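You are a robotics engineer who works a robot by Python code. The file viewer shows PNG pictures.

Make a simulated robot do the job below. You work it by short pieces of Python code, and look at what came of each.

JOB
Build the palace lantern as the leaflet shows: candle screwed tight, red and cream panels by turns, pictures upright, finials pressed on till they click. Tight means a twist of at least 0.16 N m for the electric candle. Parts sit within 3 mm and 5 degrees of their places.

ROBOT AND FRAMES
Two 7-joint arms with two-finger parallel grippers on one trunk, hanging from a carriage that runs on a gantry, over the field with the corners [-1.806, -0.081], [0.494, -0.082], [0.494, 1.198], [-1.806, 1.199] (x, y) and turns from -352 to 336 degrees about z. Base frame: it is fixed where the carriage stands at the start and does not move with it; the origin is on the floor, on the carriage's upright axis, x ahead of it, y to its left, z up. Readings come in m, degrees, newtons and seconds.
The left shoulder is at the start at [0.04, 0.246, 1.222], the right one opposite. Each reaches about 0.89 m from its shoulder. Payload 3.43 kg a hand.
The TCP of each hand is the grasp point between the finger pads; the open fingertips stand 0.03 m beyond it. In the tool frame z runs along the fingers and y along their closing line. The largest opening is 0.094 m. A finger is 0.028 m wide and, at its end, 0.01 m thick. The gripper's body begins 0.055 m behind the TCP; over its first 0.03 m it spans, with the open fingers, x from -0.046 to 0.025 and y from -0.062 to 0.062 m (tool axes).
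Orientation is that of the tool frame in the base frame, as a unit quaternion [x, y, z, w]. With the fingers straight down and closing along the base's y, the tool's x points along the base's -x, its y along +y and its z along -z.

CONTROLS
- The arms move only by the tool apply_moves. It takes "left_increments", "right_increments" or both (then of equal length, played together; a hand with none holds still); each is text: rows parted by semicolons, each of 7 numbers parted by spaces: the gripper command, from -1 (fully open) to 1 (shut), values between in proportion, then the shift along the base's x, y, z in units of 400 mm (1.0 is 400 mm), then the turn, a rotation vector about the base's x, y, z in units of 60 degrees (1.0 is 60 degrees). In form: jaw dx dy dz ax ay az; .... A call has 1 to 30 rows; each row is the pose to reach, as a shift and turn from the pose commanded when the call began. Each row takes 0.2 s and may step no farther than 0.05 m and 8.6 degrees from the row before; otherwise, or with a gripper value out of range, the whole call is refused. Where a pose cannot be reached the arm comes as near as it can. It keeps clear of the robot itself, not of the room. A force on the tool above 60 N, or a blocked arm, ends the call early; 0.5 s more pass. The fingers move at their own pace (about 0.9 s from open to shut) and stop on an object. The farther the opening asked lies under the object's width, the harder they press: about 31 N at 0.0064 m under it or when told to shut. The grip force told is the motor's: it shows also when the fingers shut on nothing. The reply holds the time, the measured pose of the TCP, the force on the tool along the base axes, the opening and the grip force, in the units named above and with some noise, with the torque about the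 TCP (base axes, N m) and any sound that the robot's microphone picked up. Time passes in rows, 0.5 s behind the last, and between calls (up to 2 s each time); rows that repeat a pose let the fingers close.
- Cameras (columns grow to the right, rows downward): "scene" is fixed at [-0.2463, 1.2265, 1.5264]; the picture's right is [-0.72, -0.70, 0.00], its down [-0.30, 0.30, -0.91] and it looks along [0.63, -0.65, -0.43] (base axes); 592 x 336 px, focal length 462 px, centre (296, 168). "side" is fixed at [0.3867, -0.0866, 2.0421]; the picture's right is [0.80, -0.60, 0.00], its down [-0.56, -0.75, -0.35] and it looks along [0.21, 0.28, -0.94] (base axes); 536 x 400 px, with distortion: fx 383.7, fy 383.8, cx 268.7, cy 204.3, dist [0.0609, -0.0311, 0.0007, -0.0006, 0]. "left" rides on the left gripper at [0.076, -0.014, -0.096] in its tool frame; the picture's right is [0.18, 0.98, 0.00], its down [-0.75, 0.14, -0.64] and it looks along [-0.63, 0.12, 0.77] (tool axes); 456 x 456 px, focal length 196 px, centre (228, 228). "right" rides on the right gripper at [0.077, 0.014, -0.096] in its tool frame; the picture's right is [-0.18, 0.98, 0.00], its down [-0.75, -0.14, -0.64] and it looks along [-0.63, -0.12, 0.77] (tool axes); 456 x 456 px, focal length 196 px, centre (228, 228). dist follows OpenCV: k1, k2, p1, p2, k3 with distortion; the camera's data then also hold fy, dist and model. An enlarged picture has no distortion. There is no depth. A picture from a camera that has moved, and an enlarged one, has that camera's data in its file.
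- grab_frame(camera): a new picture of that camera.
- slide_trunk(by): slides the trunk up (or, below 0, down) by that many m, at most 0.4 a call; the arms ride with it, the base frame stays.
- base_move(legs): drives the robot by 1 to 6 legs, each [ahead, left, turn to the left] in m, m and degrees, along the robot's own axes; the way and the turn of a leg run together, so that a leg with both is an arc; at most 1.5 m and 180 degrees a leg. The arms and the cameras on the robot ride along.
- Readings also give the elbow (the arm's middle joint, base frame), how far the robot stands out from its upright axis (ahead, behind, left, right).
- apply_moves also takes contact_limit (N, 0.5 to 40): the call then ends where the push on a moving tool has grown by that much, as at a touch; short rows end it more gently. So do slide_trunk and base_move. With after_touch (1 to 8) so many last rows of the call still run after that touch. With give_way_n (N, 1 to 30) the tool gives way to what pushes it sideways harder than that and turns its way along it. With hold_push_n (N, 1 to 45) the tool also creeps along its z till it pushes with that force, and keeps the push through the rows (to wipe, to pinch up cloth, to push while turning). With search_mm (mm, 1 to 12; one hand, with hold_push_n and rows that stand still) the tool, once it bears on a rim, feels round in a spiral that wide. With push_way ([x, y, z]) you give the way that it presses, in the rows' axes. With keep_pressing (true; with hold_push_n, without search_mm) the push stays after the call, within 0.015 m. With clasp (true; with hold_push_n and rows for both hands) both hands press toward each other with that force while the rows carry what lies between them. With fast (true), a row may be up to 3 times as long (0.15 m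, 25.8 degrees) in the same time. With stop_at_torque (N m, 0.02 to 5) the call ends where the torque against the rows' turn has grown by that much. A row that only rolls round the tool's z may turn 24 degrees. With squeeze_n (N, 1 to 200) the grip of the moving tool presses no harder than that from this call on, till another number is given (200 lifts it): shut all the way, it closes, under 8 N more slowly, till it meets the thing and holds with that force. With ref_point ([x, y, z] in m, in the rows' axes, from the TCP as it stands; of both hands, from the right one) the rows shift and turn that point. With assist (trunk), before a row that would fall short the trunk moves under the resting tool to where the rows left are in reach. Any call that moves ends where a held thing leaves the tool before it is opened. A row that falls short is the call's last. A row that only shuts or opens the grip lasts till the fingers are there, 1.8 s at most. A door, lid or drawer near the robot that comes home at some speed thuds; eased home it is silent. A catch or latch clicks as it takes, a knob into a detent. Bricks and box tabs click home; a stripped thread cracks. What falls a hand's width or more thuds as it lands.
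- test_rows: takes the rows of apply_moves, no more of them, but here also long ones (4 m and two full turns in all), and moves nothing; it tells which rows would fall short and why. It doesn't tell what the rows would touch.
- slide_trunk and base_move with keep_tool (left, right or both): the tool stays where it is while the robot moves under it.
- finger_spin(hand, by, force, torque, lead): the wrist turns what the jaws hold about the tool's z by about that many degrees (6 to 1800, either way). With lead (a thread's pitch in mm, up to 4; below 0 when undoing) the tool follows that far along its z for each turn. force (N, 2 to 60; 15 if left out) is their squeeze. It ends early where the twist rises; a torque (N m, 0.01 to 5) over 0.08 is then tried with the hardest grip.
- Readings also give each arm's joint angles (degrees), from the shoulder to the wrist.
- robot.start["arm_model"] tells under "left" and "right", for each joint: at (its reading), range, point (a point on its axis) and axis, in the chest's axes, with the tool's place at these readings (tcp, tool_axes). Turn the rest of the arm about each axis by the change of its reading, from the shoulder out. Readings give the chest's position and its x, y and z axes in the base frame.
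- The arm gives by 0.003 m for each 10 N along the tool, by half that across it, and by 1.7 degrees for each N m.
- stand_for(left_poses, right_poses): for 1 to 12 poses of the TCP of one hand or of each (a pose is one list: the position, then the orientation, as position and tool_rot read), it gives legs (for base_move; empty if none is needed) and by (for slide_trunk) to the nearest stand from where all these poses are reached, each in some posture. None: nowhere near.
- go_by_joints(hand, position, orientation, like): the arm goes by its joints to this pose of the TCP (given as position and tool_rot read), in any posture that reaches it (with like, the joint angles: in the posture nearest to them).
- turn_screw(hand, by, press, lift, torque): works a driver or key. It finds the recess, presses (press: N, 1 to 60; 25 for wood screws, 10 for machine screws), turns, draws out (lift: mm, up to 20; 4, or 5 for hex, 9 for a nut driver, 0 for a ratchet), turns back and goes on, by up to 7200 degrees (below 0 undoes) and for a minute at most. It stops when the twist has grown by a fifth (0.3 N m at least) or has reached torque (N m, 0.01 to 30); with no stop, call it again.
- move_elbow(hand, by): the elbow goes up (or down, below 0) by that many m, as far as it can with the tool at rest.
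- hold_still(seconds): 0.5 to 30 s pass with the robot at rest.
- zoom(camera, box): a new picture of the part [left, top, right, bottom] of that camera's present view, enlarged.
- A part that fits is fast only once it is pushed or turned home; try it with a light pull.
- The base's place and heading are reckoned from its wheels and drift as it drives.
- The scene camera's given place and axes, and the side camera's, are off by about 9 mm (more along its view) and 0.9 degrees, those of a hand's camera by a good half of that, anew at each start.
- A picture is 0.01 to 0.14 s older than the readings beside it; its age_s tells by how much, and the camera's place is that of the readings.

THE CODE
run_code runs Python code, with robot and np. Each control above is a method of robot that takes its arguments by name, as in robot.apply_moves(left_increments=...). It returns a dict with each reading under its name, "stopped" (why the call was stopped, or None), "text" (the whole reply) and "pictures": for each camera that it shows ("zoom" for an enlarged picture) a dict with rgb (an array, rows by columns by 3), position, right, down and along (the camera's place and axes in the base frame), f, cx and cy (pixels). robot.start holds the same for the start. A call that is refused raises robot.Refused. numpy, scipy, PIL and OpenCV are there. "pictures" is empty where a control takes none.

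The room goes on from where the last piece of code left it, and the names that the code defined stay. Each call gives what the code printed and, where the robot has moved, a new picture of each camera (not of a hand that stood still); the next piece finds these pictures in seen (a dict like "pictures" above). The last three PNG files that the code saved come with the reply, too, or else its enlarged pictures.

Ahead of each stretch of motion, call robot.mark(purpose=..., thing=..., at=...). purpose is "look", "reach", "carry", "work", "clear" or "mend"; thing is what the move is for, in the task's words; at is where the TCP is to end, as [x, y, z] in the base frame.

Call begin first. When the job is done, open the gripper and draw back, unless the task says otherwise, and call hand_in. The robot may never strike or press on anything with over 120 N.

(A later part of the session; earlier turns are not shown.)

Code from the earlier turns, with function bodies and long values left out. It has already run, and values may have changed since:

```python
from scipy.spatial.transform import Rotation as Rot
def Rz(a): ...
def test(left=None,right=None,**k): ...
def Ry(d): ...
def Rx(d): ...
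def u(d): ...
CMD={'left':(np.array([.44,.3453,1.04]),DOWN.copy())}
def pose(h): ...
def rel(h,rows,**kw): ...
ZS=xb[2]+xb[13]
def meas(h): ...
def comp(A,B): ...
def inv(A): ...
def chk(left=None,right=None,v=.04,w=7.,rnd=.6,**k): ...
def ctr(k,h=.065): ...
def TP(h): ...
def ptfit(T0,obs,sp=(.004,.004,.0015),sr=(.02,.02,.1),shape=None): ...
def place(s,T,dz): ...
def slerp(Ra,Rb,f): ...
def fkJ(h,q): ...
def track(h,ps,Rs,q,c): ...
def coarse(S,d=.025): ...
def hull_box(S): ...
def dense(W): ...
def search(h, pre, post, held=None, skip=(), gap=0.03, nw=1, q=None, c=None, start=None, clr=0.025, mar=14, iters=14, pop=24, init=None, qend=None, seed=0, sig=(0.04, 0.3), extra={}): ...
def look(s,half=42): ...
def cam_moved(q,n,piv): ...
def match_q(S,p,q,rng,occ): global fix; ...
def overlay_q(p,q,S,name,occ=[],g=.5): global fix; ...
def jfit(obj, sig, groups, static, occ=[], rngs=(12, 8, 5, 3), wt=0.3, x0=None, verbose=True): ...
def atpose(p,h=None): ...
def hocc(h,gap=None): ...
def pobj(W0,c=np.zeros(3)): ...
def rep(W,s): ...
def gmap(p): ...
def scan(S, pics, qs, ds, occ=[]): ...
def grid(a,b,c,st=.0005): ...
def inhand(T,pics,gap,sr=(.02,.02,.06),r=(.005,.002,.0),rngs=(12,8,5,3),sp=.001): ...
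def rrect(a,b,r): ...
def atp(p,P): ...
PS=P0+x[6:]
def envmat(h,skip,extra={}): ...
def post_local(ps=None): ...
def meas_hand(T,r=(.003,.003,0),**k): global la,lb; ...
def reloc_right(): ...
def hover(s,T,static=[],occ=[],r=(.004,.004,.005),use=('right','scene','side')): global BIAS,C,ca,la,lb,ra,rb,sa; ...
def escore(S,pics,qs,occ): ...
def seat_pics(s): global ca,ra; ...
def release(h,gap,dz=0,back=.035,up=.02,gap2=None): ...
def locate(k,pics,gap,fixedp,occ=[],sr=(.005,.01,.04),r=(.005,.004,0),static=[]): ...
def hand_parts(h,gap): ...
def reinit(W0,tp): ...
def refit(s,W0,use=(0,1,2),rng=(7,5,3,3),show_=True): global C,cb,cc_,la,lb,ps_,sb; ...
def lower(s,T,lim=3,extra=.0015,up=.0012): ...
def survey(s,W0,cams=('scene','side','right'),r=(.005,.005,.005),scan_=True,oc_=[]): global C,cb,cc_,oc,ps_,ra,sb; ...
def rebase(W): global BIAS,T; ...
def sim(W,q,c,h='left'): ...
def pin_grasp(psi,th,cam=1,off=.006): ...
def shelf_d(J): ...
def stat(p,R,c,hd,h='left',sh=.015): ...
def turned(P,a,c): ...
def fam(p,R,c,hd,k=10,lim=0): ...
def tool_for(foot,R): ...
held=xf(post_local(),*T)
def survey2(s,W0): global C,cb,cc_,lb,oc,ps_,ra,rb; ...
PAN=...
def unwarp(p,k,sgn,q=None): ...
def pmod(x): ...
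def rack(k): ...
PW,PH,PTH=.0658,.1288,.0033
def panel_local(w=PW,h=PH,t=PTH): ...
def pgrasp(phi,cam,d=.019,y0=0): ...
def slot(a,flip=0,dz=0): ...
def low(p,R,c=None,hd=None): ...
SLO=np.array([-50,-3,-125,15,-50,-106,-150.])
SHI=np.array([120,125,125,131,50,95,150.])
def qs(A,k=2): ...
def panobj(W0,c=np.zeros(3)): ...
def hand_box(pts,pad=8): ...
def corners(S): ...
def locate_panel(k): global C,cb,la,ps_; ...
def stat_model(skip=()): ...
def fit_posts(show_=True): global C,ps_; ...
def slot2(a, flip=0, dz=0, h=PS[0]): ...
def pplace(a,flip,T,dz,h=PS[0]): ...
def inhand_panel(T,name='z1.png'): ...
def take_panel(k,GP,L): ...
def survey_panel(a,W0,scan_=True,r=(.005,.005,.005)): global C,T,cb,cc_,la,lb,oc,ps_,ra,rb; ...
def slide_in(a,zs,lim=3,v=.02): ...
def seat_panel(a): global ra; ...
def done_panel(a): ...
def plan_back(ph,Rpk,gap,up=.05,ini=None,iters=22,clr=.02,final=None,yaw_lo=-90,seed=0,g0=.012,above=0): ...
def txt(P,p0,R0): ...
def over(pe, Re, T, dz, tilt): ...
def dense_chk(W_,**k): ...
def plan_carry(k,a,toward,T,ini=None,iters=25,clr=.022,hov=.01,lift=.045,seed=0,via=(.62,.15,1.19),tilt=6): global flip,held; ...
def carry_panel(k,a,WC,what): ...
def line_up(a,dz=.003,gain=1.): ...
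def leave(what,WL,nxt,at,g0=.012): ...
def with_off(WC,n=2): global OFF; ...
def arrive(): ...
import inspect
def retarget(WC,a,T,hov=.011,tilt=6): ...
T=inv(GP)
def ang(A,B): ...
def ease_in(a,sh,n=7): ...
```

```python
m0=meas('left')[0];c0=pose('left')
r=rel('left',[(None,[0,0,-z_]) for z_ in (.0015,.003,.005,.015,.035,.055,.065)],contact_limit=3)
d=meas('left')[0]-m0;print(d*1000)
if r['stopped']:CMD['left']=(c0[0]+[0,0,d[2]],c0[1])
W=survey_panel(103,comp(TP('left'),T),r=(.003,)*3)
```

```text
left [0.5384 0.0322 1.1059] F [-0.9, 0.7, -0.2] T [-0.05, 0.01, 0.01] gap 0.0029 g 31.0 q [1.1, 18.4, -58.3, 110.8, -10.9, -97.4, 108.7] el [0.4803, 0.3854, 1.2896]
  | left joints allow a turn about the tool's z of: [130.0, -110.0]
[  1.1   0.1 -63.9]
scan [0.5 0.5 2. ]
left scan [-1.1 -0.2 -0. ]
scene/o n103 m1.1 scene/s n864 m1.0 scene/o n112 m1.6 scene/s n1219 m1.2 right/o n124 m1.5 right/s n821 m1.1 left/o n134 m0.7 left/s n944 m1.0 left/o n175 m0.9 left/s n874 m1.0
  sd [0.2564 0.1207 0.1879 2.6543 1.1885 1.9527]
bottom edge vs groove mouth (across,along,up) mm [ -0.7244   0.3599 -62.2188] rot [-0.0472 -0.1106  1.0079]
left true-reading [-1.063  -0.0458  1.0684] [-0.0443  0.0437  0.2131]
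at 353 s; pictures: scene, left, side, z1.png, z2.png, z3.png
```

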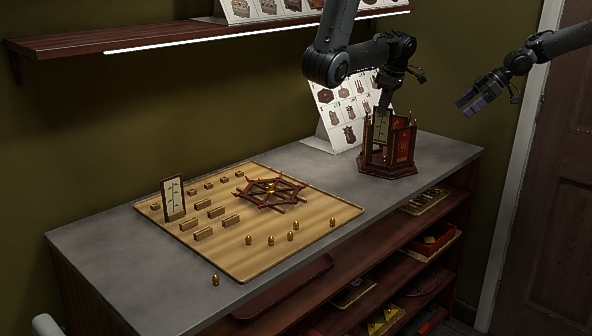

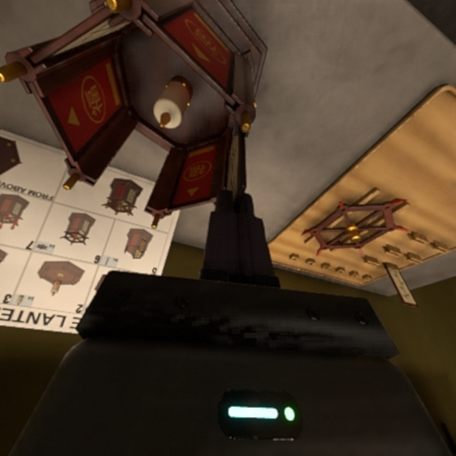

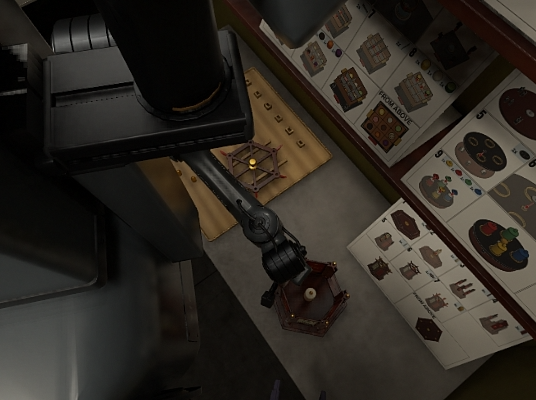

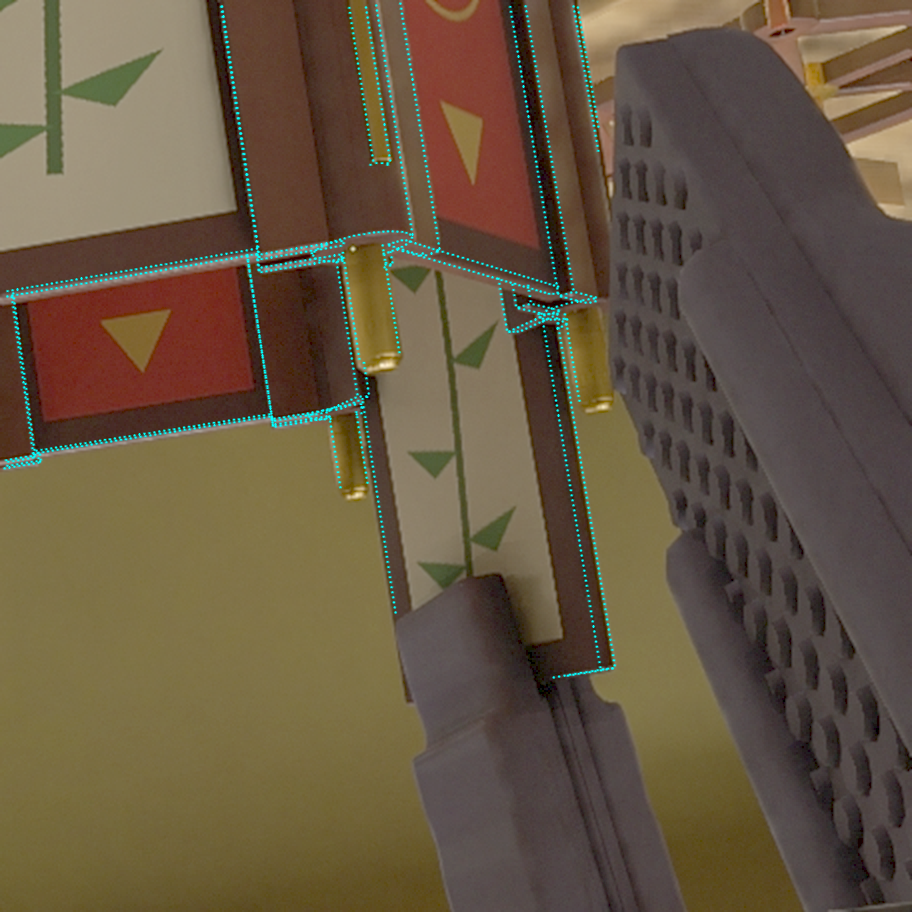

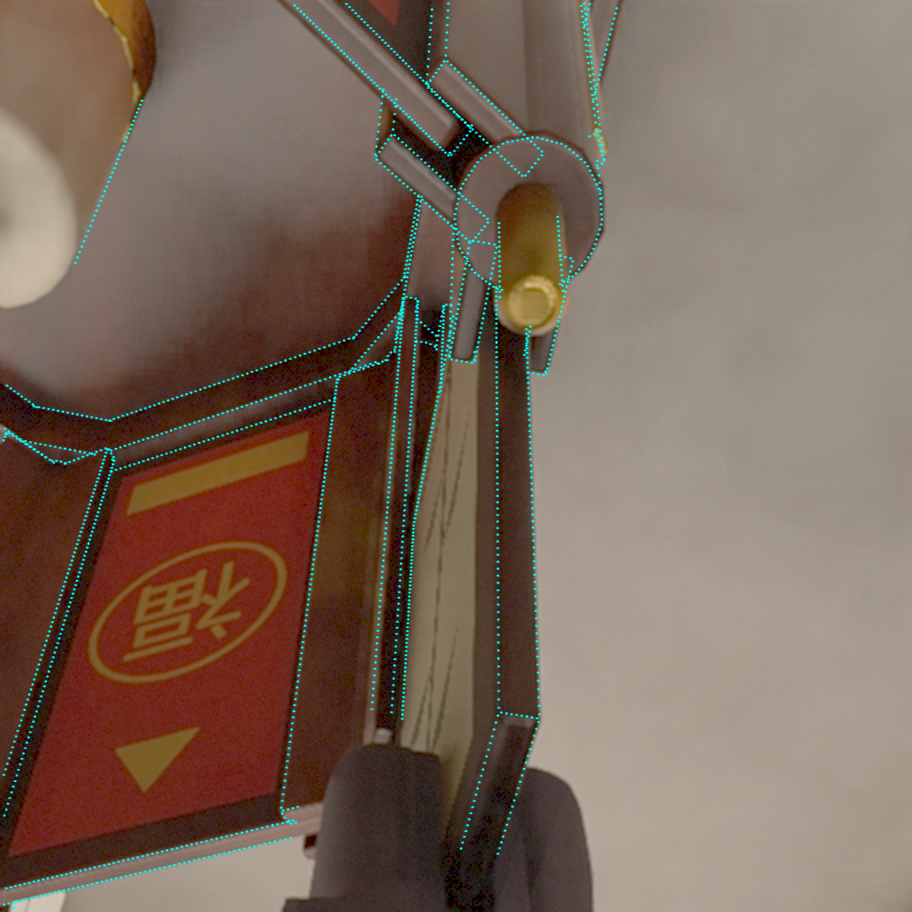

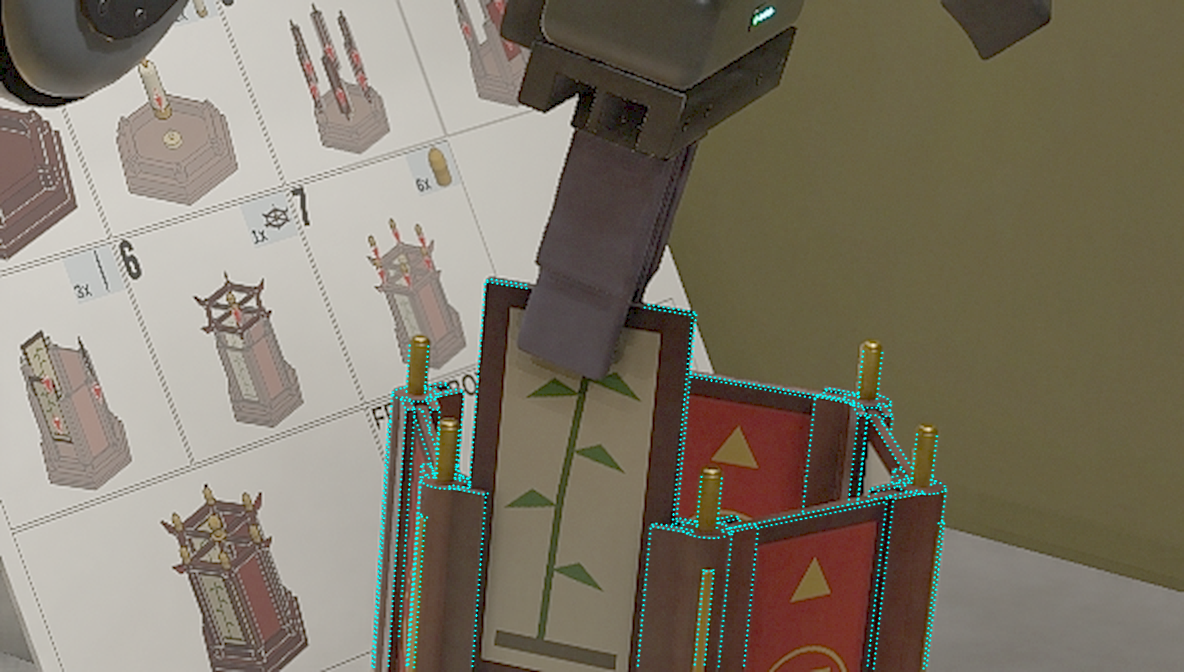

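```python
Rs,ts=slot2(103,flip,PS[0]);o=Rs[:,0]*.0004;m0=meas('left')[0];c0=pose('left');h0=W[1][2]-ZS;print(h0)
r=rel('left',[(None,o*min(1,z_/.03)+[0,0,-z_]) for z_ in (.02,.04,h0-.008,h0-.004,h0-.001,h0+.002)],contact_limit=3.5)
d=meas('left')[0]-m0;print(d*1000)
if r['stopped']:CMD['left']=(c0[0]+o+[0,0,d[2]],c0[1])
seat_panel(103);print('foot height over sill mm',(comp(TP('left'),T)[1][2]-ZS)*1000)
```

```text
0.0683894934945396
STOPPED stopped in row 6 (left hand): the force on the tool changed by as much as was asked; the commanded pose now lies on the row's line, as far along as the tool got
left [0.5378 0.0321 1.0378] F [0.8, 0.3, -0.3] T [0.05, -0.03, 0.02] gap 0.0029 g 30.8 q [4.4, 18.7, -63.8, 99.3, -8.9, -87.0, 111.7] el [0.4957, 0.3784, 1.2908]
  | left joints allow a turn about the tool's z of: [360.0, -160.0]
  | stopped in row 6 (left hand): the force on the tool changed by as much as was asked; the commanded pose now lies on the row's line, as far along as the tool got
[ -0.6  -0.1 -68.1]
foot height over sill mm 0.28949349453943896
at 356 s; pictures: scene, left, side, z1.png, z2.png
```

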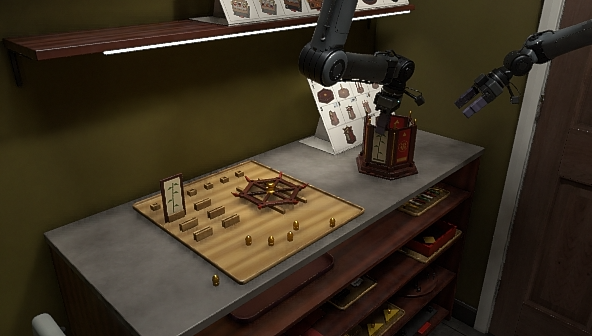

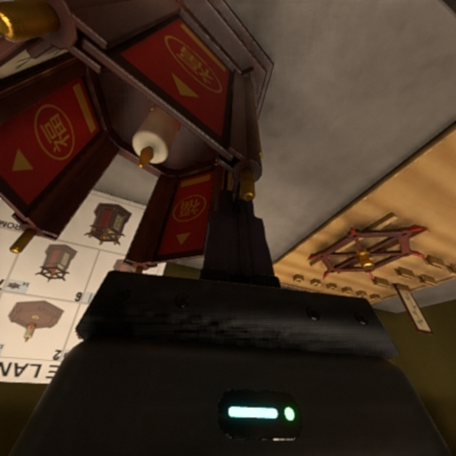

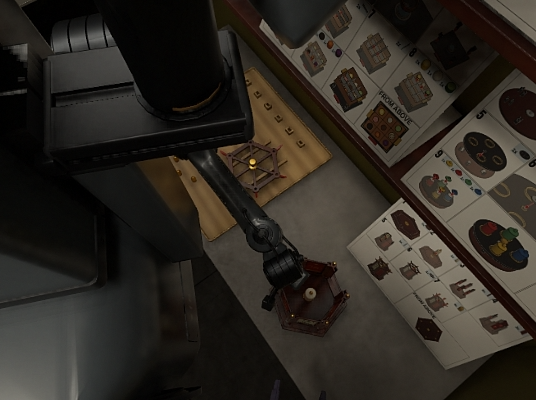

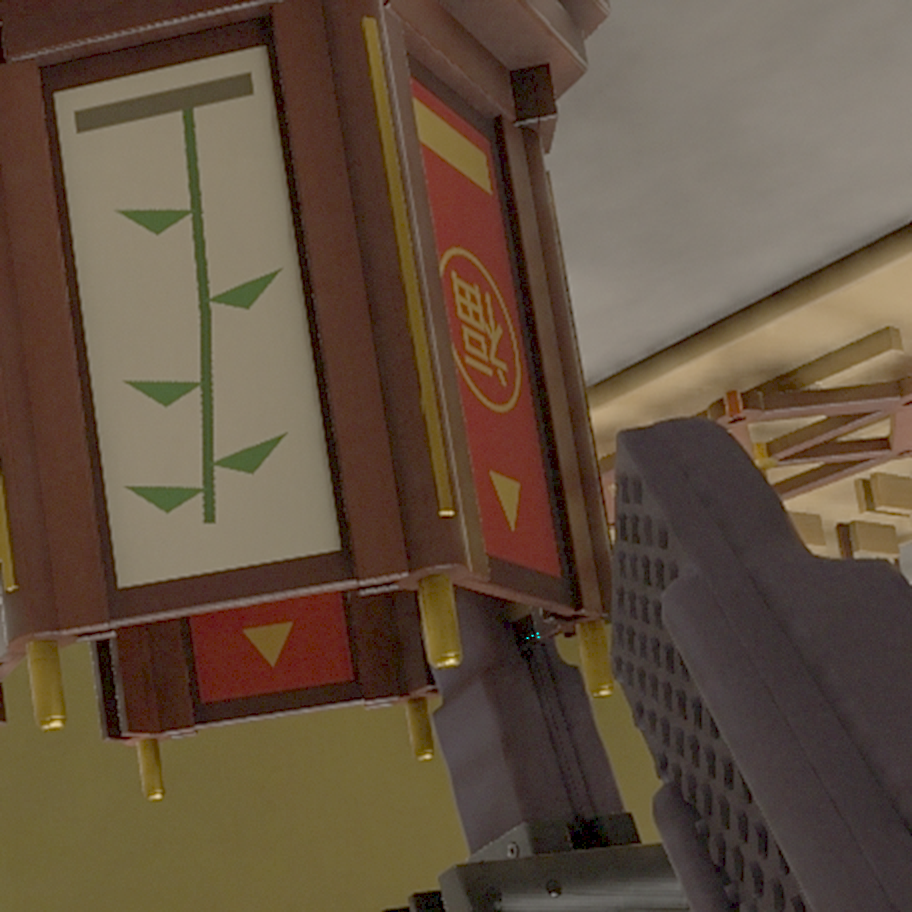

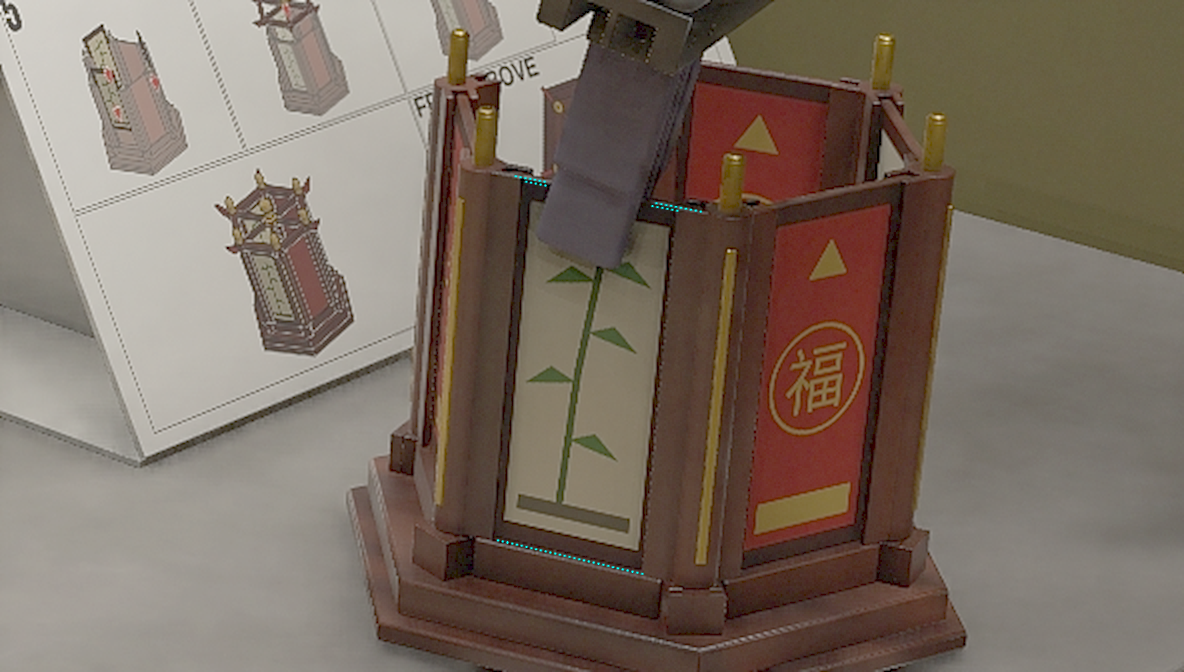

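```python
done_panel(103)
k='C3';GP=pgrasp(0,-1,y0=.002);Rpk,ppk=comp(PAN[k],GP)
WL=plan_back(ppk+[0,0,.03],Rpk,.016,final=(ppk,Rpk),ini=[(np.array([.58,.20,1.08]),Rz(np.radians(15))@pose('left')[1]),(np.array([.66,.45,1.03]),Rz(np.radians(-25))@Rpk)],clr=.025,iters=28)
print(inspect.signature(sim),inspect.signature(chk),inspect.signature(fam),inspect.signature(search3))
```

```text
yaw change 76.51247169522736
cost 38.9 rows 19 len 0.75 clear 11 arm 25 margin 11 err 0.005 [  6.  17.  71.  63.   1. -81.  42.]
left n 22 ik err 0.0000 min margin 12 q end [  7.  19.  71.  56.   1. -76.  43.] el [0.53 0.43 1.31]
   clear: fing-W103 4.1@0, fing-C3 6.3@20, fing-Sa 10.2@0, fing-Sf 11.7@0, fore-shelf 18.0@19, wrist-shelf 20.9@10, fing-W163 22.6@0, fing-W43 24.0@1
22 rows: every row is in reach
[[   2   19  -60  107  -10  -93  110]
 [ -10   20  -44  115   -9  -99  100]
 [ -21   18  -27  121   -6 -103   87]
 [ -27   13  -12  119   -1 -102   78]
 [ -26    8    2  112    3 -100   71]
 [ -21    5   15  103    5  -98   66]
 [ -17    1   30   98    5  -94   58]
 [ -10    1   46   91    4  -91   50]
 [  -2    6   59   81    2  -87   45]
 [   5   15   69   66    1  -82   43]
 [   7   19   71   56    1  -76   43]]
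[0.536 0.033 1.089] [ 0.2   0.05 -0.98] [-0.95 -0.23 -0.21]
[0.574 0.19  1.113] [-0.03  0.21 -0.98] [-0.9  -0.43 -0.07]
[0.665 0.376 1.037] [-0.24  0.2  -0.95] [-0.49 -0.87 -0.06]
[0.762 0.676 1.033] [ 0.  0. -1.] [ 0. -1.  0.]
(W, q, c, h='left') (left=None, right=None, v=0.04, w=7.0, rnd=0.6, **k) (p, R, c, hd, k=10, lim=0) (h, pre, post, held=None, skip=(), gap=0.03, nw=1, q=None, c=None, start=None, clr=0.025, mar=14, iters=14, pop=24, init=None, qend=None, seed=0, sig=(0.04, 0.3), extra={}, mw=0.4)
at 356 s; pictures: scene, side
```

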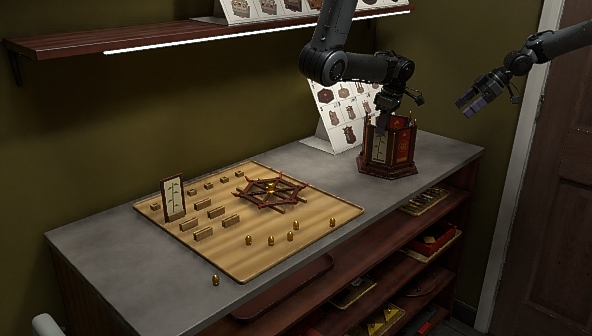

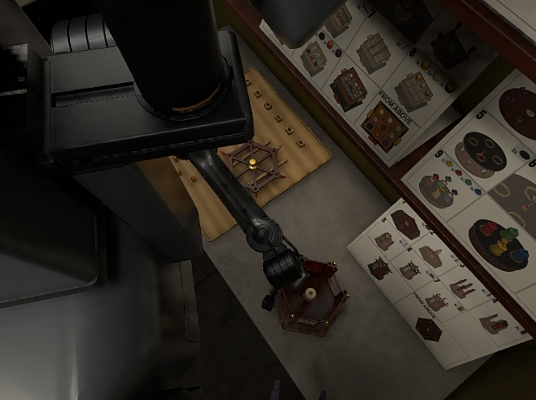

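```python
for phi in (0,6,-6):
  Tt=inv(pgrasp(phi,-1,y0=.002))
  for tw in (253,73):
    f=int(np.argmax([pplace(343,f_,Tt,0)[1][:,0]@u(tw) for f_ in(0,1)]));pe,Re=pplace(343,f,Tt,PS[0]+.011);p0_,R0_=pplace(343,f,Tt,0)
    print(phi,tw,pe.round(3),Re[:,2].round(2))
    if tw==253:
        p,R=pose('left');W2=[(p+[0,0,.06],R),over(pe,Re,Tt,.035,6),(pe,Re),(p0_,R0_)]
        A=chk(left=W2,lim=.02,w=7.5);qs(A,4);test(left=W2,w=7.5)
```

```text
0 253 [ 0.627 -0.057  1.18 ] [ 0.  0. -1.]
left n 17 ik err 0.0000 min margin 7 q end [  5.  -5. -37.  78.  10. -85. 127.] el [0.45 0.25 1.29]
   clear: fing-W103 -1.5@0, fing-Sb 8.9@16, fing-Sa 10.2@0, fing-Sf 11.9@0, fing-Sc 12.6@16
[[   4   19  -63  102   -9  -89  111]
 [   0   13  -51  111   -4 -101  112]
 [   2    4  -44  111    5 -106  122]
 [   7   -3  -40   97   11 -104  128]
 [   5   -5  -37   78   10  -85  127]]
17 rows: every row is in reach
0 73 [ 0.626 -0.061  1.18 ] [ 0.  0. -1.]
6 253 [ 0.628 -0.054  1.181] [-0.03 -0.1  -0.99]
left n 17 ik err 0.0000 min margin 11 q end [  1.  -7. -30.  82.   9. -82. 120.] el [0.43 0.26 1.29]
   clear: fing-W103 -1.5@0, fing-Sb 6.2@16, fing-Sa 10.2@0, fing-Sf 11.9@0, fing-Sc 14.4@15, fing-W43 18.7@16
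[[   4   19  -63  102   -9  -89  111]
 [  -2   12  -49  112   -4  -99  110]
 [  -2    2  -39  113    5 -103  116]
 [   2   -5  -35  100   11 -101  123]
 [   1   -7  -30   82    9  -82  120]]
17 rows: every row is in reach
6 73 [ 0.625 -0.064  1.181] [ 0.03  0.1  -0.99]
-6 253 [ 0.626 -0.06   1.181] [ 0.03  0.1  -0.99]
left n 17 ik err 0.0000 min margin 3 q end [ 10.  -4. -44.  75.  10. -89. 132.] el [0.48 0.25 1.29]
   clear: fing-W103 -1.5@0, fing-Sc 9.8@16, fing-Sa 10.2@0, fing-Sb 10.4@16, fing-Sf 11.9@0
[[   4   19  -63  102   -9  -89  111]
 [   2   13  -53  110   -4 -102  114]
 [   6    5  -48  109    5 -109  126]
 [  11   -2  -45   93   10 -108  133]
 [  10   -4  -44   75   10  -89  132]]
17 rows: every row is in reach
-6 73 [ 0.627 -0.058  1.181] [-0.03 -0.1  -0.99]
at 356 s; pictures: scene, side
```

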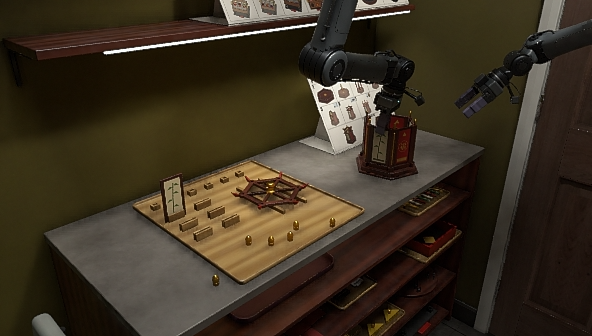

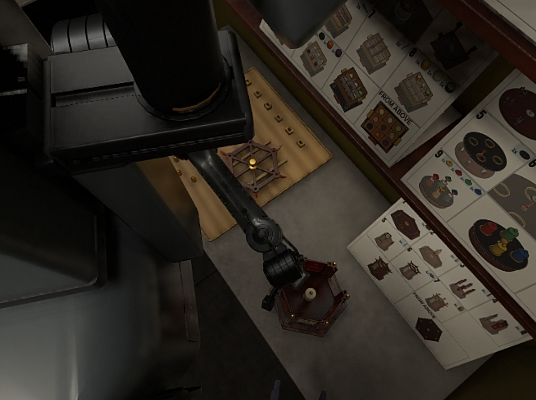

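```python
WL[-1]=(WL[-1][0]+[0,0,.002],)+WL[-1][1:]
r=leave('cream panel',WL,'cream panel',ppk)
fit_posts(False)
L=locate_panel(k)
```

```text
left [0.5379 0.0321 1.0378] F [-0.4, 0.0, 0.8] T [0.01, 0.0, 0.0] gap 0.012 g 0.1 q [4.3, 18.7, -63.8, 99.3, -8.9, -87.0, 111.7] el [0.4957, 0.3784, 1.2908]
  | left joints allow a turn about the tool's z of: [360.0, -160.0]
left [0.7614 0.6756 1.0329] F [0.1, 0.8, 0.6] T [-0.04, -0.01, 0.02] gap 0.0157 g 0.0 q [6.4, 17.1, 70.6, 63.2, 3.3, -81.5, 40.0] el [0.5213, 0.417, 1.3087]
  | left joints allow a turn about the tool's z of: [350.0, -250.0]
  left err mm [-2.1  0.7 -1.7] deg [-0.08  0.08 -0.49]
a foot [ 0.5  0.2 -0. ] top [ 0.6  0.6 -0. ] yaw 0.5
b foot [-0.4 -0.3  0. ] top [-0.1 -0.   0. ] yaw 2.0
c foot [-0.3  0.2  0.1] top [-0.1  0.1  0.1] yaw -2.2
d foot [-0.2  0.3 -0.1] top [-0.   0.1 -0.1] yaw -1.7
e foot [ 0.3 -0.4  0.1] top [ 0.4 -0.4  0.1] yaw -0.7
f foot [ 0.1 -0.4  0.2] top [0.1 0.1 0.2] yaw 2.3
[-0.0005 -0.0001  0.0017 -0.      0.      0.    ] [-0.0002 -0.0003 -0.0004  0.      0.     -0.    ]
scan [ 2.9 -4.9 -0. ]
left/o n221 m0.7 scene/o n184 m0.5
  sd [0.2796 0.3467 0.1856 0.9317 2.4447 2.3415]
panel [ 0.0497  0.2484 -0.0261 -0.2104 -0.0315  7.2679] true-reading [ 3.685  -4.8138 -1.4357] [ 0.1583 -0.0298  0.125 ]
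at 362 s; pictures: scene, left, side, z3.png, z1.png, z2.png
```

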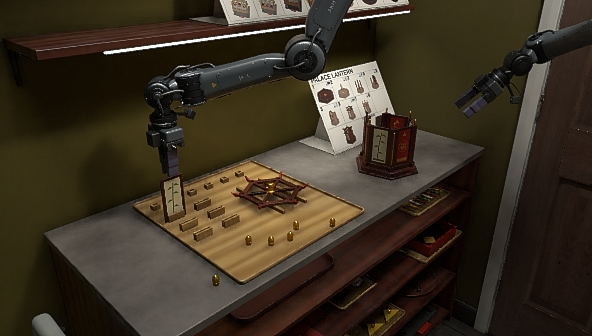

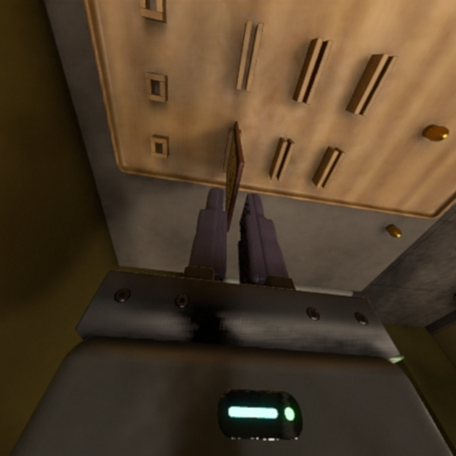

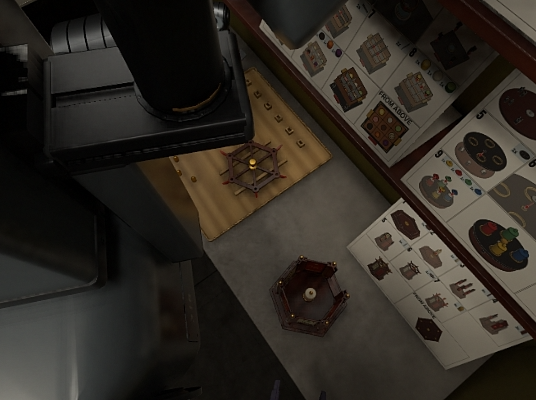

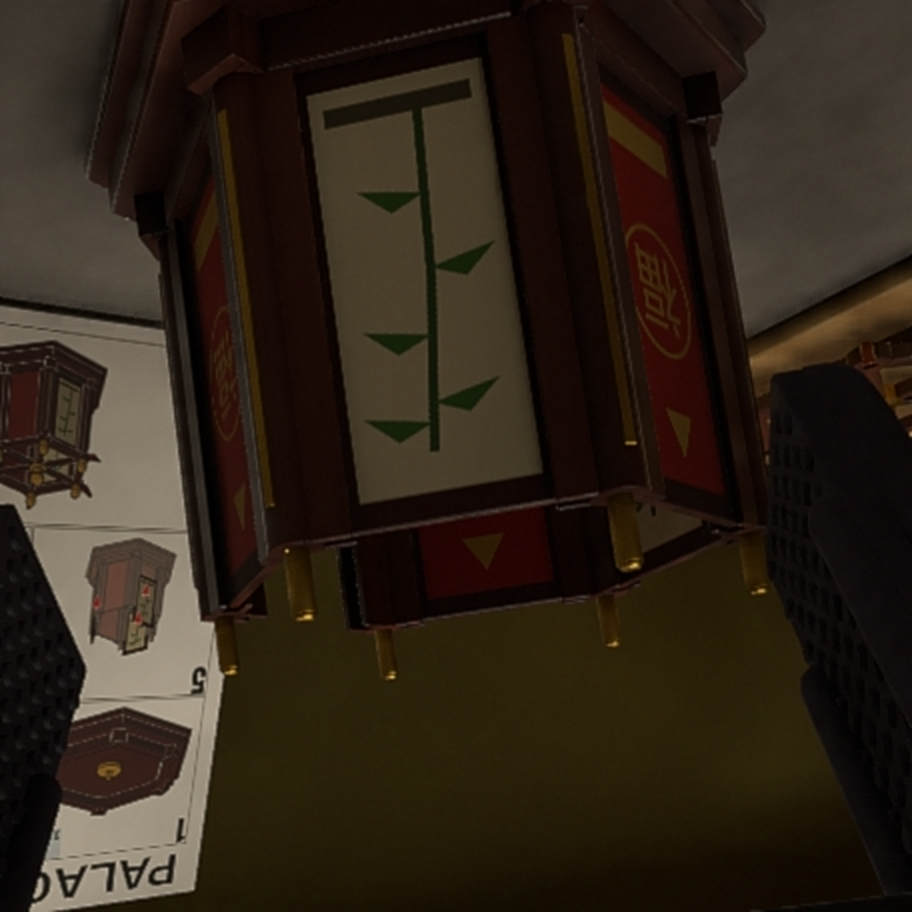

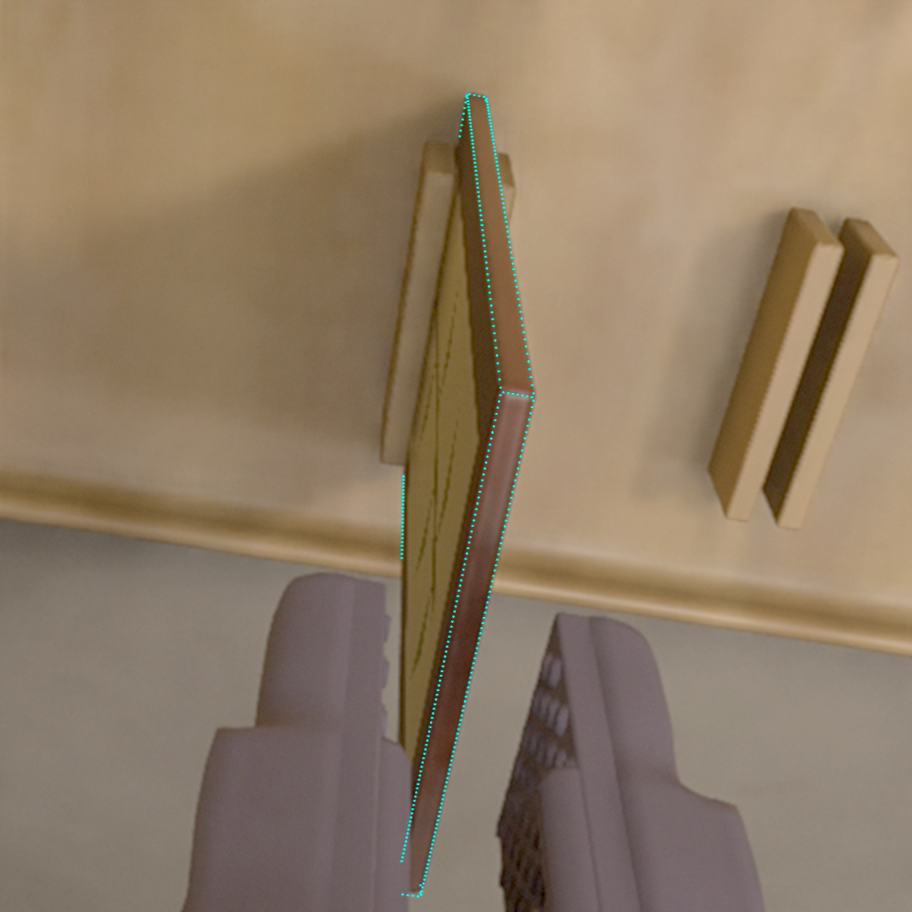

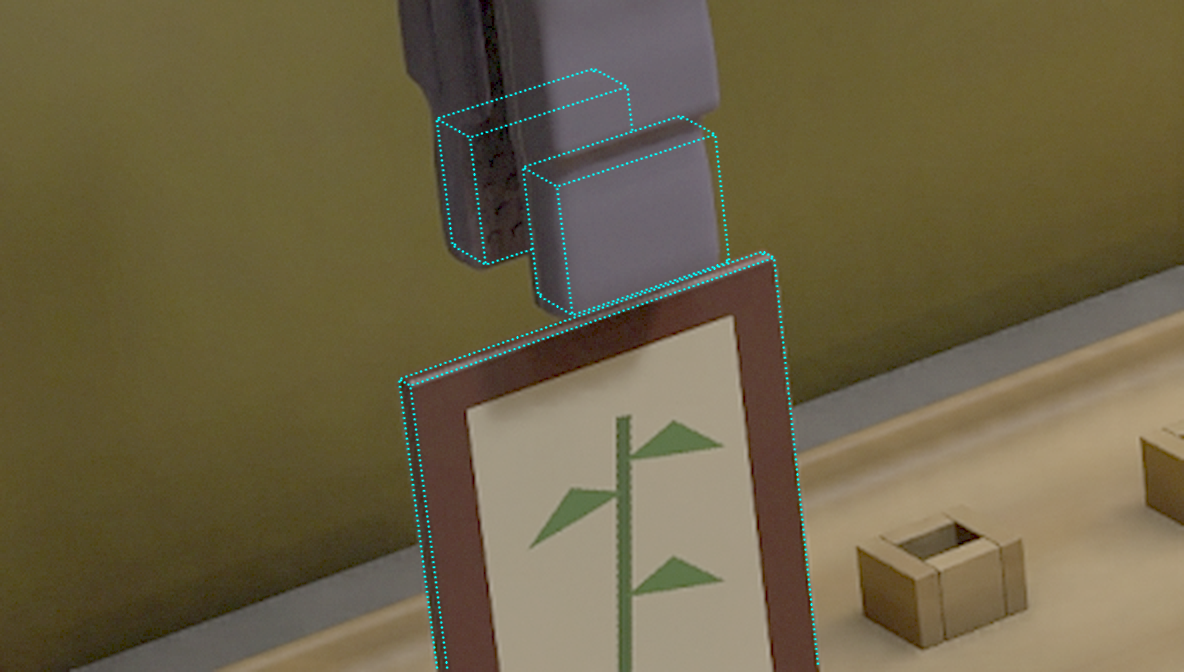

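```python
PAN[k]=(Rz(-.004)@PAN[k][0],PAN[k][1])
r=take_panel(k,GP,L);T=inv(GP);print((T[1]+T[0][:,2]*PH)*1000)
T1=inhand_panel(T)
WC=plan_carry(k,343,253,T,hov=.011,lift=.032,ini=[(np.array([.63,.40,1.075]),Rz(np.radians(-20))@Ry(-6)@pose('left')[1]),(np.array([.60,.15,1.18]),Rz(np.radians(-20))@Rx(-6)@pose('left')[1])],iters=30)
```

```text
left [0.7621 0.6784 1.0042] F [-0.3, 0.9, 0.4] T [0.0, 0.01, -0.01] gap 0.0116 g 0.0 q [7.3, 19.4, 71.0, 55.1, 3.2, -75.8, 39.9] el [0.5316, 0.4276, 1.314]
  | left joints allow a turn about the tool's z of: [360.0, -240.0]
  left err mm [-1.4  3.2  1.6] deg [ 0.01  0.   -0.27]
[ 2.  0. 11.]
left/o n236 m0.7
  sd [0.3457 0.1509 0.8433 3.79   1.1349 2.0781]
top edge middle in tool [ 2.3308  1.8353 12.9454] normal [-0.0029 -1.      0.0032]
yaw change -17.187238070468084
cost 41.9 rows 22 len 0.87 clear 18 arm 22 margin 7 err 0.007 [   8.   -3.  -40.  100.    9. -108.  130.]
left n 72 ik err 0.0001 min margin 7 q end [   8.   -3.  -40.  100.    9. -108.  130.] el [0.47 0.26 1.29]
   clear: held-kC3 -7.0@1, held-tray 4.5@0, held-Sc 6.6@71, held-Sb 6.7@69, held-table 7.8@0, wrist-shelf 11.8@24, held-rim 13.4@0, held-W43 13.4@71, held-W283 13.4@71, held-kR2 15.3@8, held-kR3 15.5@6, fore-shelf 16.1@6, held-kC2 16.5@8
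[[   5   15   69   67    5  -83   41]
 [  -7    7   55   85    8  -89   45]
 [ -21    6   37   98   12  -95   54]
 [ -32   12   19  108   14 -102   67]
 [ -33   11   11  117   15 -103   75]
 [ -33   10    3  124   17 -102   84]
 [ -31   13   -7  128   17  -99   97]
 [ -24   19  -21  130   16  -96  115]
 [ -11   26  -37  130   13  -94  137]
 [   0   19  -44  124   10  -99  142]
 [   4    2  -41  111    9 -107  132]
 [   8   -3  -40  100    9 -108  130]]
28 rows: every row is in reach
[0.762 0.677 1.035] [ 0. -0. -1.] [ 0. -1.  0.]
[0.611 0.477 1.072] [-0.31  0.37 -0.88] [-0.39 -0.89 -0.24]
[0.639 0.072 1.199] [ 0.33 -0.13 -0.94] [-0.15 -0.98  0.08]
[ 0.62  -0.044  1.214] [ 0.05 -0.09 -0.99] [-0.29 -0.95  0.07]
[ 0.627 -0.057  1.18 ] [ 0.  0. -1.] [-0.29 -0.96  0.  ]
at 364 s; pictures: scene, left, side, z1.png
```

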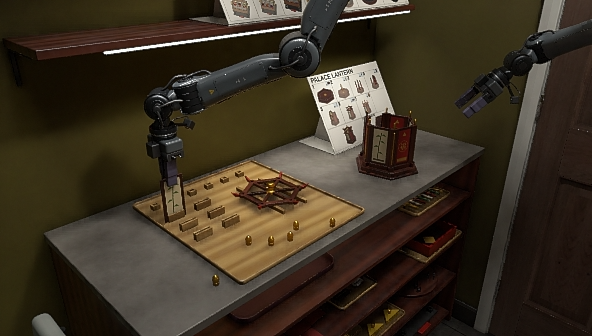

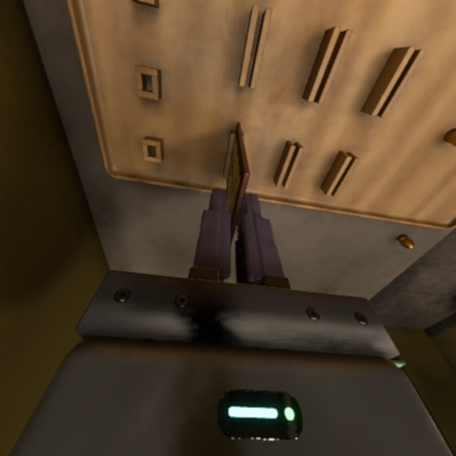

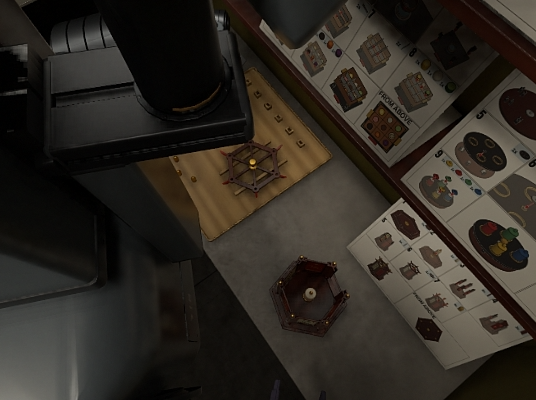

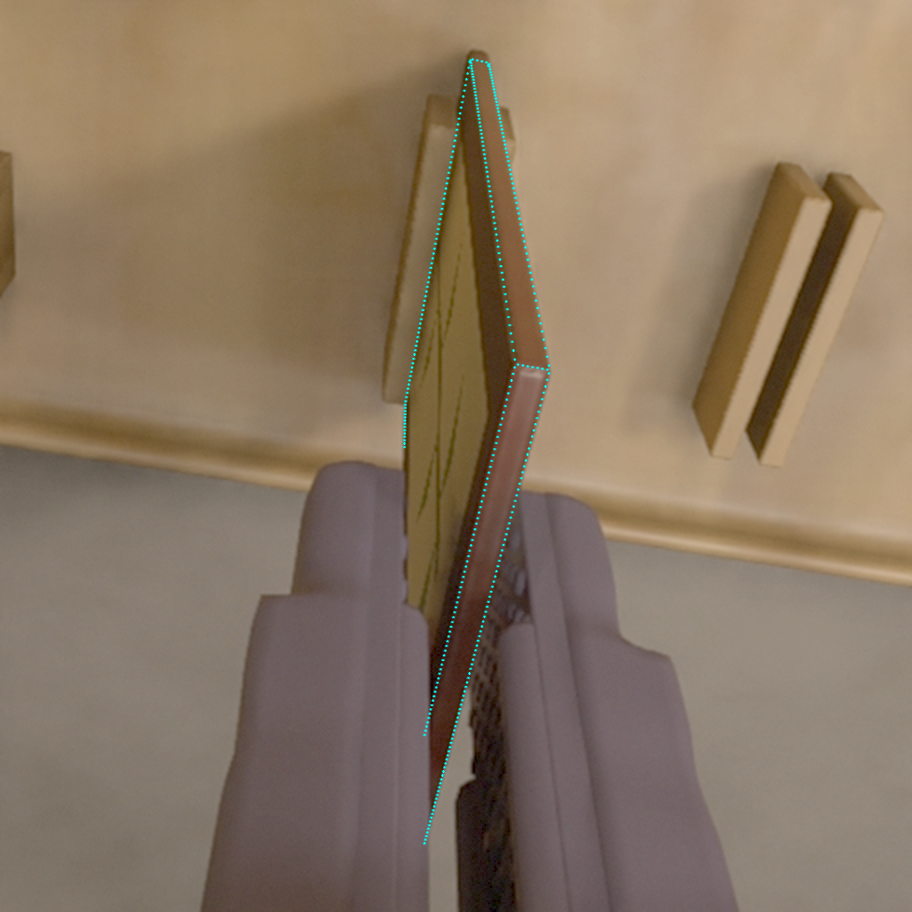

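```python
p,R=pose('left')
def lean(R,d,a):
    # lean the hand's rear toward the horizontal direction d (deg) by a degrees
    return Rot.from_rotvec(np.cross([0,0,1],u(d))*np.radians(a)).as_matrix()@R
for mids in ([([.66,.50,1.05],-10,270,10),([.62,.32,1.085],-18,200,4),([.625,.10,1.19],-18,140,14)],
             [([.66,.52,1.05],-10,270,12),([.62,.33,1.085],-18,270,8),([.63,.10,1.19],-18,140,14)],
             [([.67,.50,1.045],-10,260,12),([.635,.30,1.09],-18,200,8),([.635,.09,1.19],-18,140,14)],
             [([.65,.46,1.06],-12,260,14),([.635,.10,1.185],-18,150,14)]):
    W2=[WC[0]]+[(np.array(m[0]),lean(Rz(np.radians(m[1]))@R,m[2],m[3])) for m in mids]+WC[-2:]
    A=dense_chk(W2,held=held,lim=.026,skip=(k,'k'+k));qs(A,9)
```

```text
left n 72 ik err 0.0002 min margin 6 q end [  10.   -1.  -44.  100.   20. -108.  123.] el [0.49 0.26 1.29]
   clear: held-tray 4.4@0, held-Sc 6.6@71, held-Sb 6.7@69, held-table 7.7@0, held-crown 8.9@19, held-kR3 10.3@7, held-rim 13.4@0, held-W43 13.4@71, held-kR2 13.4@11, held-W283 13.4@71, fore-shelf 17.0@5, held-kC2 17.5@11, wrist-shelf 17.9@19
[[   2    8   67   77    5  -84   41]
 [ -13   -6   51  100   10  -83   46]
 [ -26  -12   33  114   15  -83   53]
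 [ -35   -9   12  123   19  -83   63]
 [ -32    9  -12  129   26  -88   86]
 [ -16   20  -33  130   24  -94  112]
 [   3    9  -44  117   21 -106  123]
 [  10   -1  -44  100   20 -108  123]]
left n 72 ik err 0.0002 min margin 6 q end [  10.   -1.  -44.  100.   20. -108.  123.] el [0.49 0.26 1.29]
   clear: held-tray 4.5@0, held-Sc 6.6@71, held-Sb 6.7@69, held-table 7.8@0, held-crown 11.6@19, held-kR3 12.2@7, held-kR2 12.8@10, held-rim 13.4@0, held-W43 13.4@71, held-W283 13.4@71, held-kC2 16.3@10, fore-shelf 17.1@5, wrist-shelf 18.7@18, held-kR1 24.0@18
[[   1    8   67   78    5  -83   41]
 [ -16   -6   49  101   11  -82   47]
 [ -30   -5   25  114   19  -85   58]
 [ -35    7    1  122   25  -90   76]
 [ -29   15  -16  128   26  -92   92]
 [ -15   19  -32  129   24  -95  111]
 [   3    9  -44  117   21 -106  123]
 [  10   -1  -44  100   20 -108  123]]
left n 72 ik err 0.0002 min margin 6 q end [  12.    0.  -48.   99.   29. -109.  118.] el [0.5  0.26 1.29]
   clear: held-tray 4.4@0, held-crown 4.4@19, held-Sc 6.6@71, held-Sb 6.7@69, held-table 7.7@0, held-kR3 8.8@7, held-kR2 11.3@12, held-rim 13.4@0, held-W43 13.4@71, held-W283 13.4@71, fore-shelf 17.4@5, held-kC2 18.1@12, wrist-shelf 21.4@8
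[[   2    8   67   77    5  -83   41]
 [ -14   -6   49  100   11  -80   47]
 [ -27  -10   29  113   19  -80   54]
 [ -34   -3    6  122   27  -81   64]
 [ -28   15  -18  127   36  -87   85]
 [ -12   21  -37  128   34  -95  106]
 [   6   11  -48  116   30 -106  118]
 [  12    0  -48   99   29 -109  118]]
left n 72 ik err 0.0002 min margin 6 q end [  11.   -0.  -46.   99.   24. -109.  121.] el [0.49 0.26 1.29]
   clear: held-tray 4.4@0, held-Sc 6.6@71, held-Sb 6.7@69, held-table 7.7@0, held-kR3 10.7@7, held-crown 13.3@19, held-rim 13.4@0, held-W43 13.4@71, held-W283 13.4@71, wrist-shelf 14.2@19, held-kR2 15.7@11, fore-shelf 16.9@5, held-kC2 19.9@11
[[   2    8   67   77    5  -84   41]
 [ -13   -6   50  101   11  -82   47]
 [ -32   -2   21  115   23  -82   61]
 [ -35    7    2  124   30  -86   74]
 [ -27   20  -20  129   31  -91   95]
 [ -11   23  -38  128   27  -95  114]
 [   5   10  -46  116   24 -106  122]
 [  11    0  -46   99   24 -109  121]]
at 364 s; pictures: none, as the robot has not moved
```

```python
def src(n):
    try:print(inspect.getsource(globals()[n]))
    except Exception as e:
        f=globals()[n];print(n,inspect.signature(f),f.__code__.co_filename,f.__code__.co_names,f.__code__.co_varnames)
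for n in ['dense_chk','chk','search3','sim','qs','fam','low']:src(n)
print(SLO,SHI)
```

```text
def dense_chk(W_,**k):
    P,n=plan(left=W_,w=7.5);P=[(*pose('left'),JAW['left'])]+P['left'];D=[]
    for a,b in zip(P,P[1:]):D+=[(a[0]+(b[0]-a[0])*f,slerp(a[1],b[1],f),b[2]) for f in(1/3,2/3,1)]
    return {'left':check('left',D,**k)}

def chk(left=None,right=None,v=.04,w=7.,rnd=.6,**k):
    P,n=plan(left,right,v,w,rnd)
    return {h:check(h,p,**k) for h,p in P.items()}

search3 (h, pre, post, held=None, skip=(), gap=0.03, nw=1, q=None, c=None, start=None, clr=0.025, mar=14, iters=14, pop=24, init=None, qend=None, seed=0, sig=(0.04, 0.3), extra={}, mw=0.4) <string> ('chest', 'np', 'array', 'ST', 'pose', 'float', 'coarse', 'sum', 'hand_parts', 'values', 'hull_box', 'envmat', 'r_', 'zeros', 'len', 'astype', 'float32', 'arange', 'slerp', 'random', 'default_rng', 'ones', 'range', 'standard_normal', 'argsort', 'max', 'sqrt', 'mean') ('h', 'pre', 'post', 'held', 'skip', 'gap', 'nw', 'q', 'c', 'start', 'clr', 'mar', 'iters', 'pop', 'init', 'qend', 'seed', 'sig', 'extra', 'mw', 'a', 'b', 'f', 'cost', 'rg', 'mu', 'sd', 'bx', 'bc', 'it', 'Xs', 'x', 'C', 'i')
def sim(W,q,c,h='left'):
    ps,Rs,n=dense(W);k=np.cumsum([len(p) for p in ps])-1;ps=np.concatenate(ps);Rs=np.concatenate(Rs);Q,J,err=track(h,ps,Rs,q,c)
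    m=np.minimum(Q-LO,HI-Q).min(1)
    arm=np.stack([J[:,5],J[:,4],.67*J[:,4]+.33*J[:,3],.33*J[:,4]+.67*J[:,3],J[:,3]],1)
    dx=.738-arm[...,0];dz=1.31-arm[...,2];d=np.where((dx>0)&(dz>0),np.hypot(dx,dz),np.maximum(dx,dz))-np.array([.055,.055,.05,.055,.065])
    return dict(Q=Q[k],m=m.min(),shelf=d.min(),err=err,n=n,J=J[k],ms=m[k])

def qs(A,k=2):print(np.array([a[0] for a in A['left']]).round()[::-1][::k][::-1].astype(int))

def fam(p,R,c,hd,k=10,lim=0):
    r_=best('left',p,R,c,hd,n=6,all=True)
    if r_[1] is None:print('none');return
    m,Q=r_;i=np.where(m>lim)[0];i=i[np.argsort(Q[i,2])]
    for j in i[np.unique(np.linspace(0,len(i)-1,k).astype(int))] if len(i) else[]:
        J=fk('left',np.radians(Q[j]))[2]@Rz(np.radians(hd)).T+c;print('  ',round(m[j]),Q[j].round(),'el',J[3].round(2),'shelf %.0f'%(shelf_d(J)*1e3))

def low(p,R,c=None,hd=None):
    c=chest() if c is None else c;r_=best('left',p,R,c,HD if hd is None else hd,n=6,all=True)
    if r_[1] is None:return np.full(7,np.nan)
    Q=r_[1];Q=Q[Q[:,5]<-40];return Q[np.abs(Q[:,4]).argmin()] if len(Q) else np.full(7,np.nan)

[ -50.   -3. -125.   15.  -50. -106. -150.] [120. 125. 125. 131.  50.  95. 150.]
at 364 s; pictures: none, as the robot has not moved
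```

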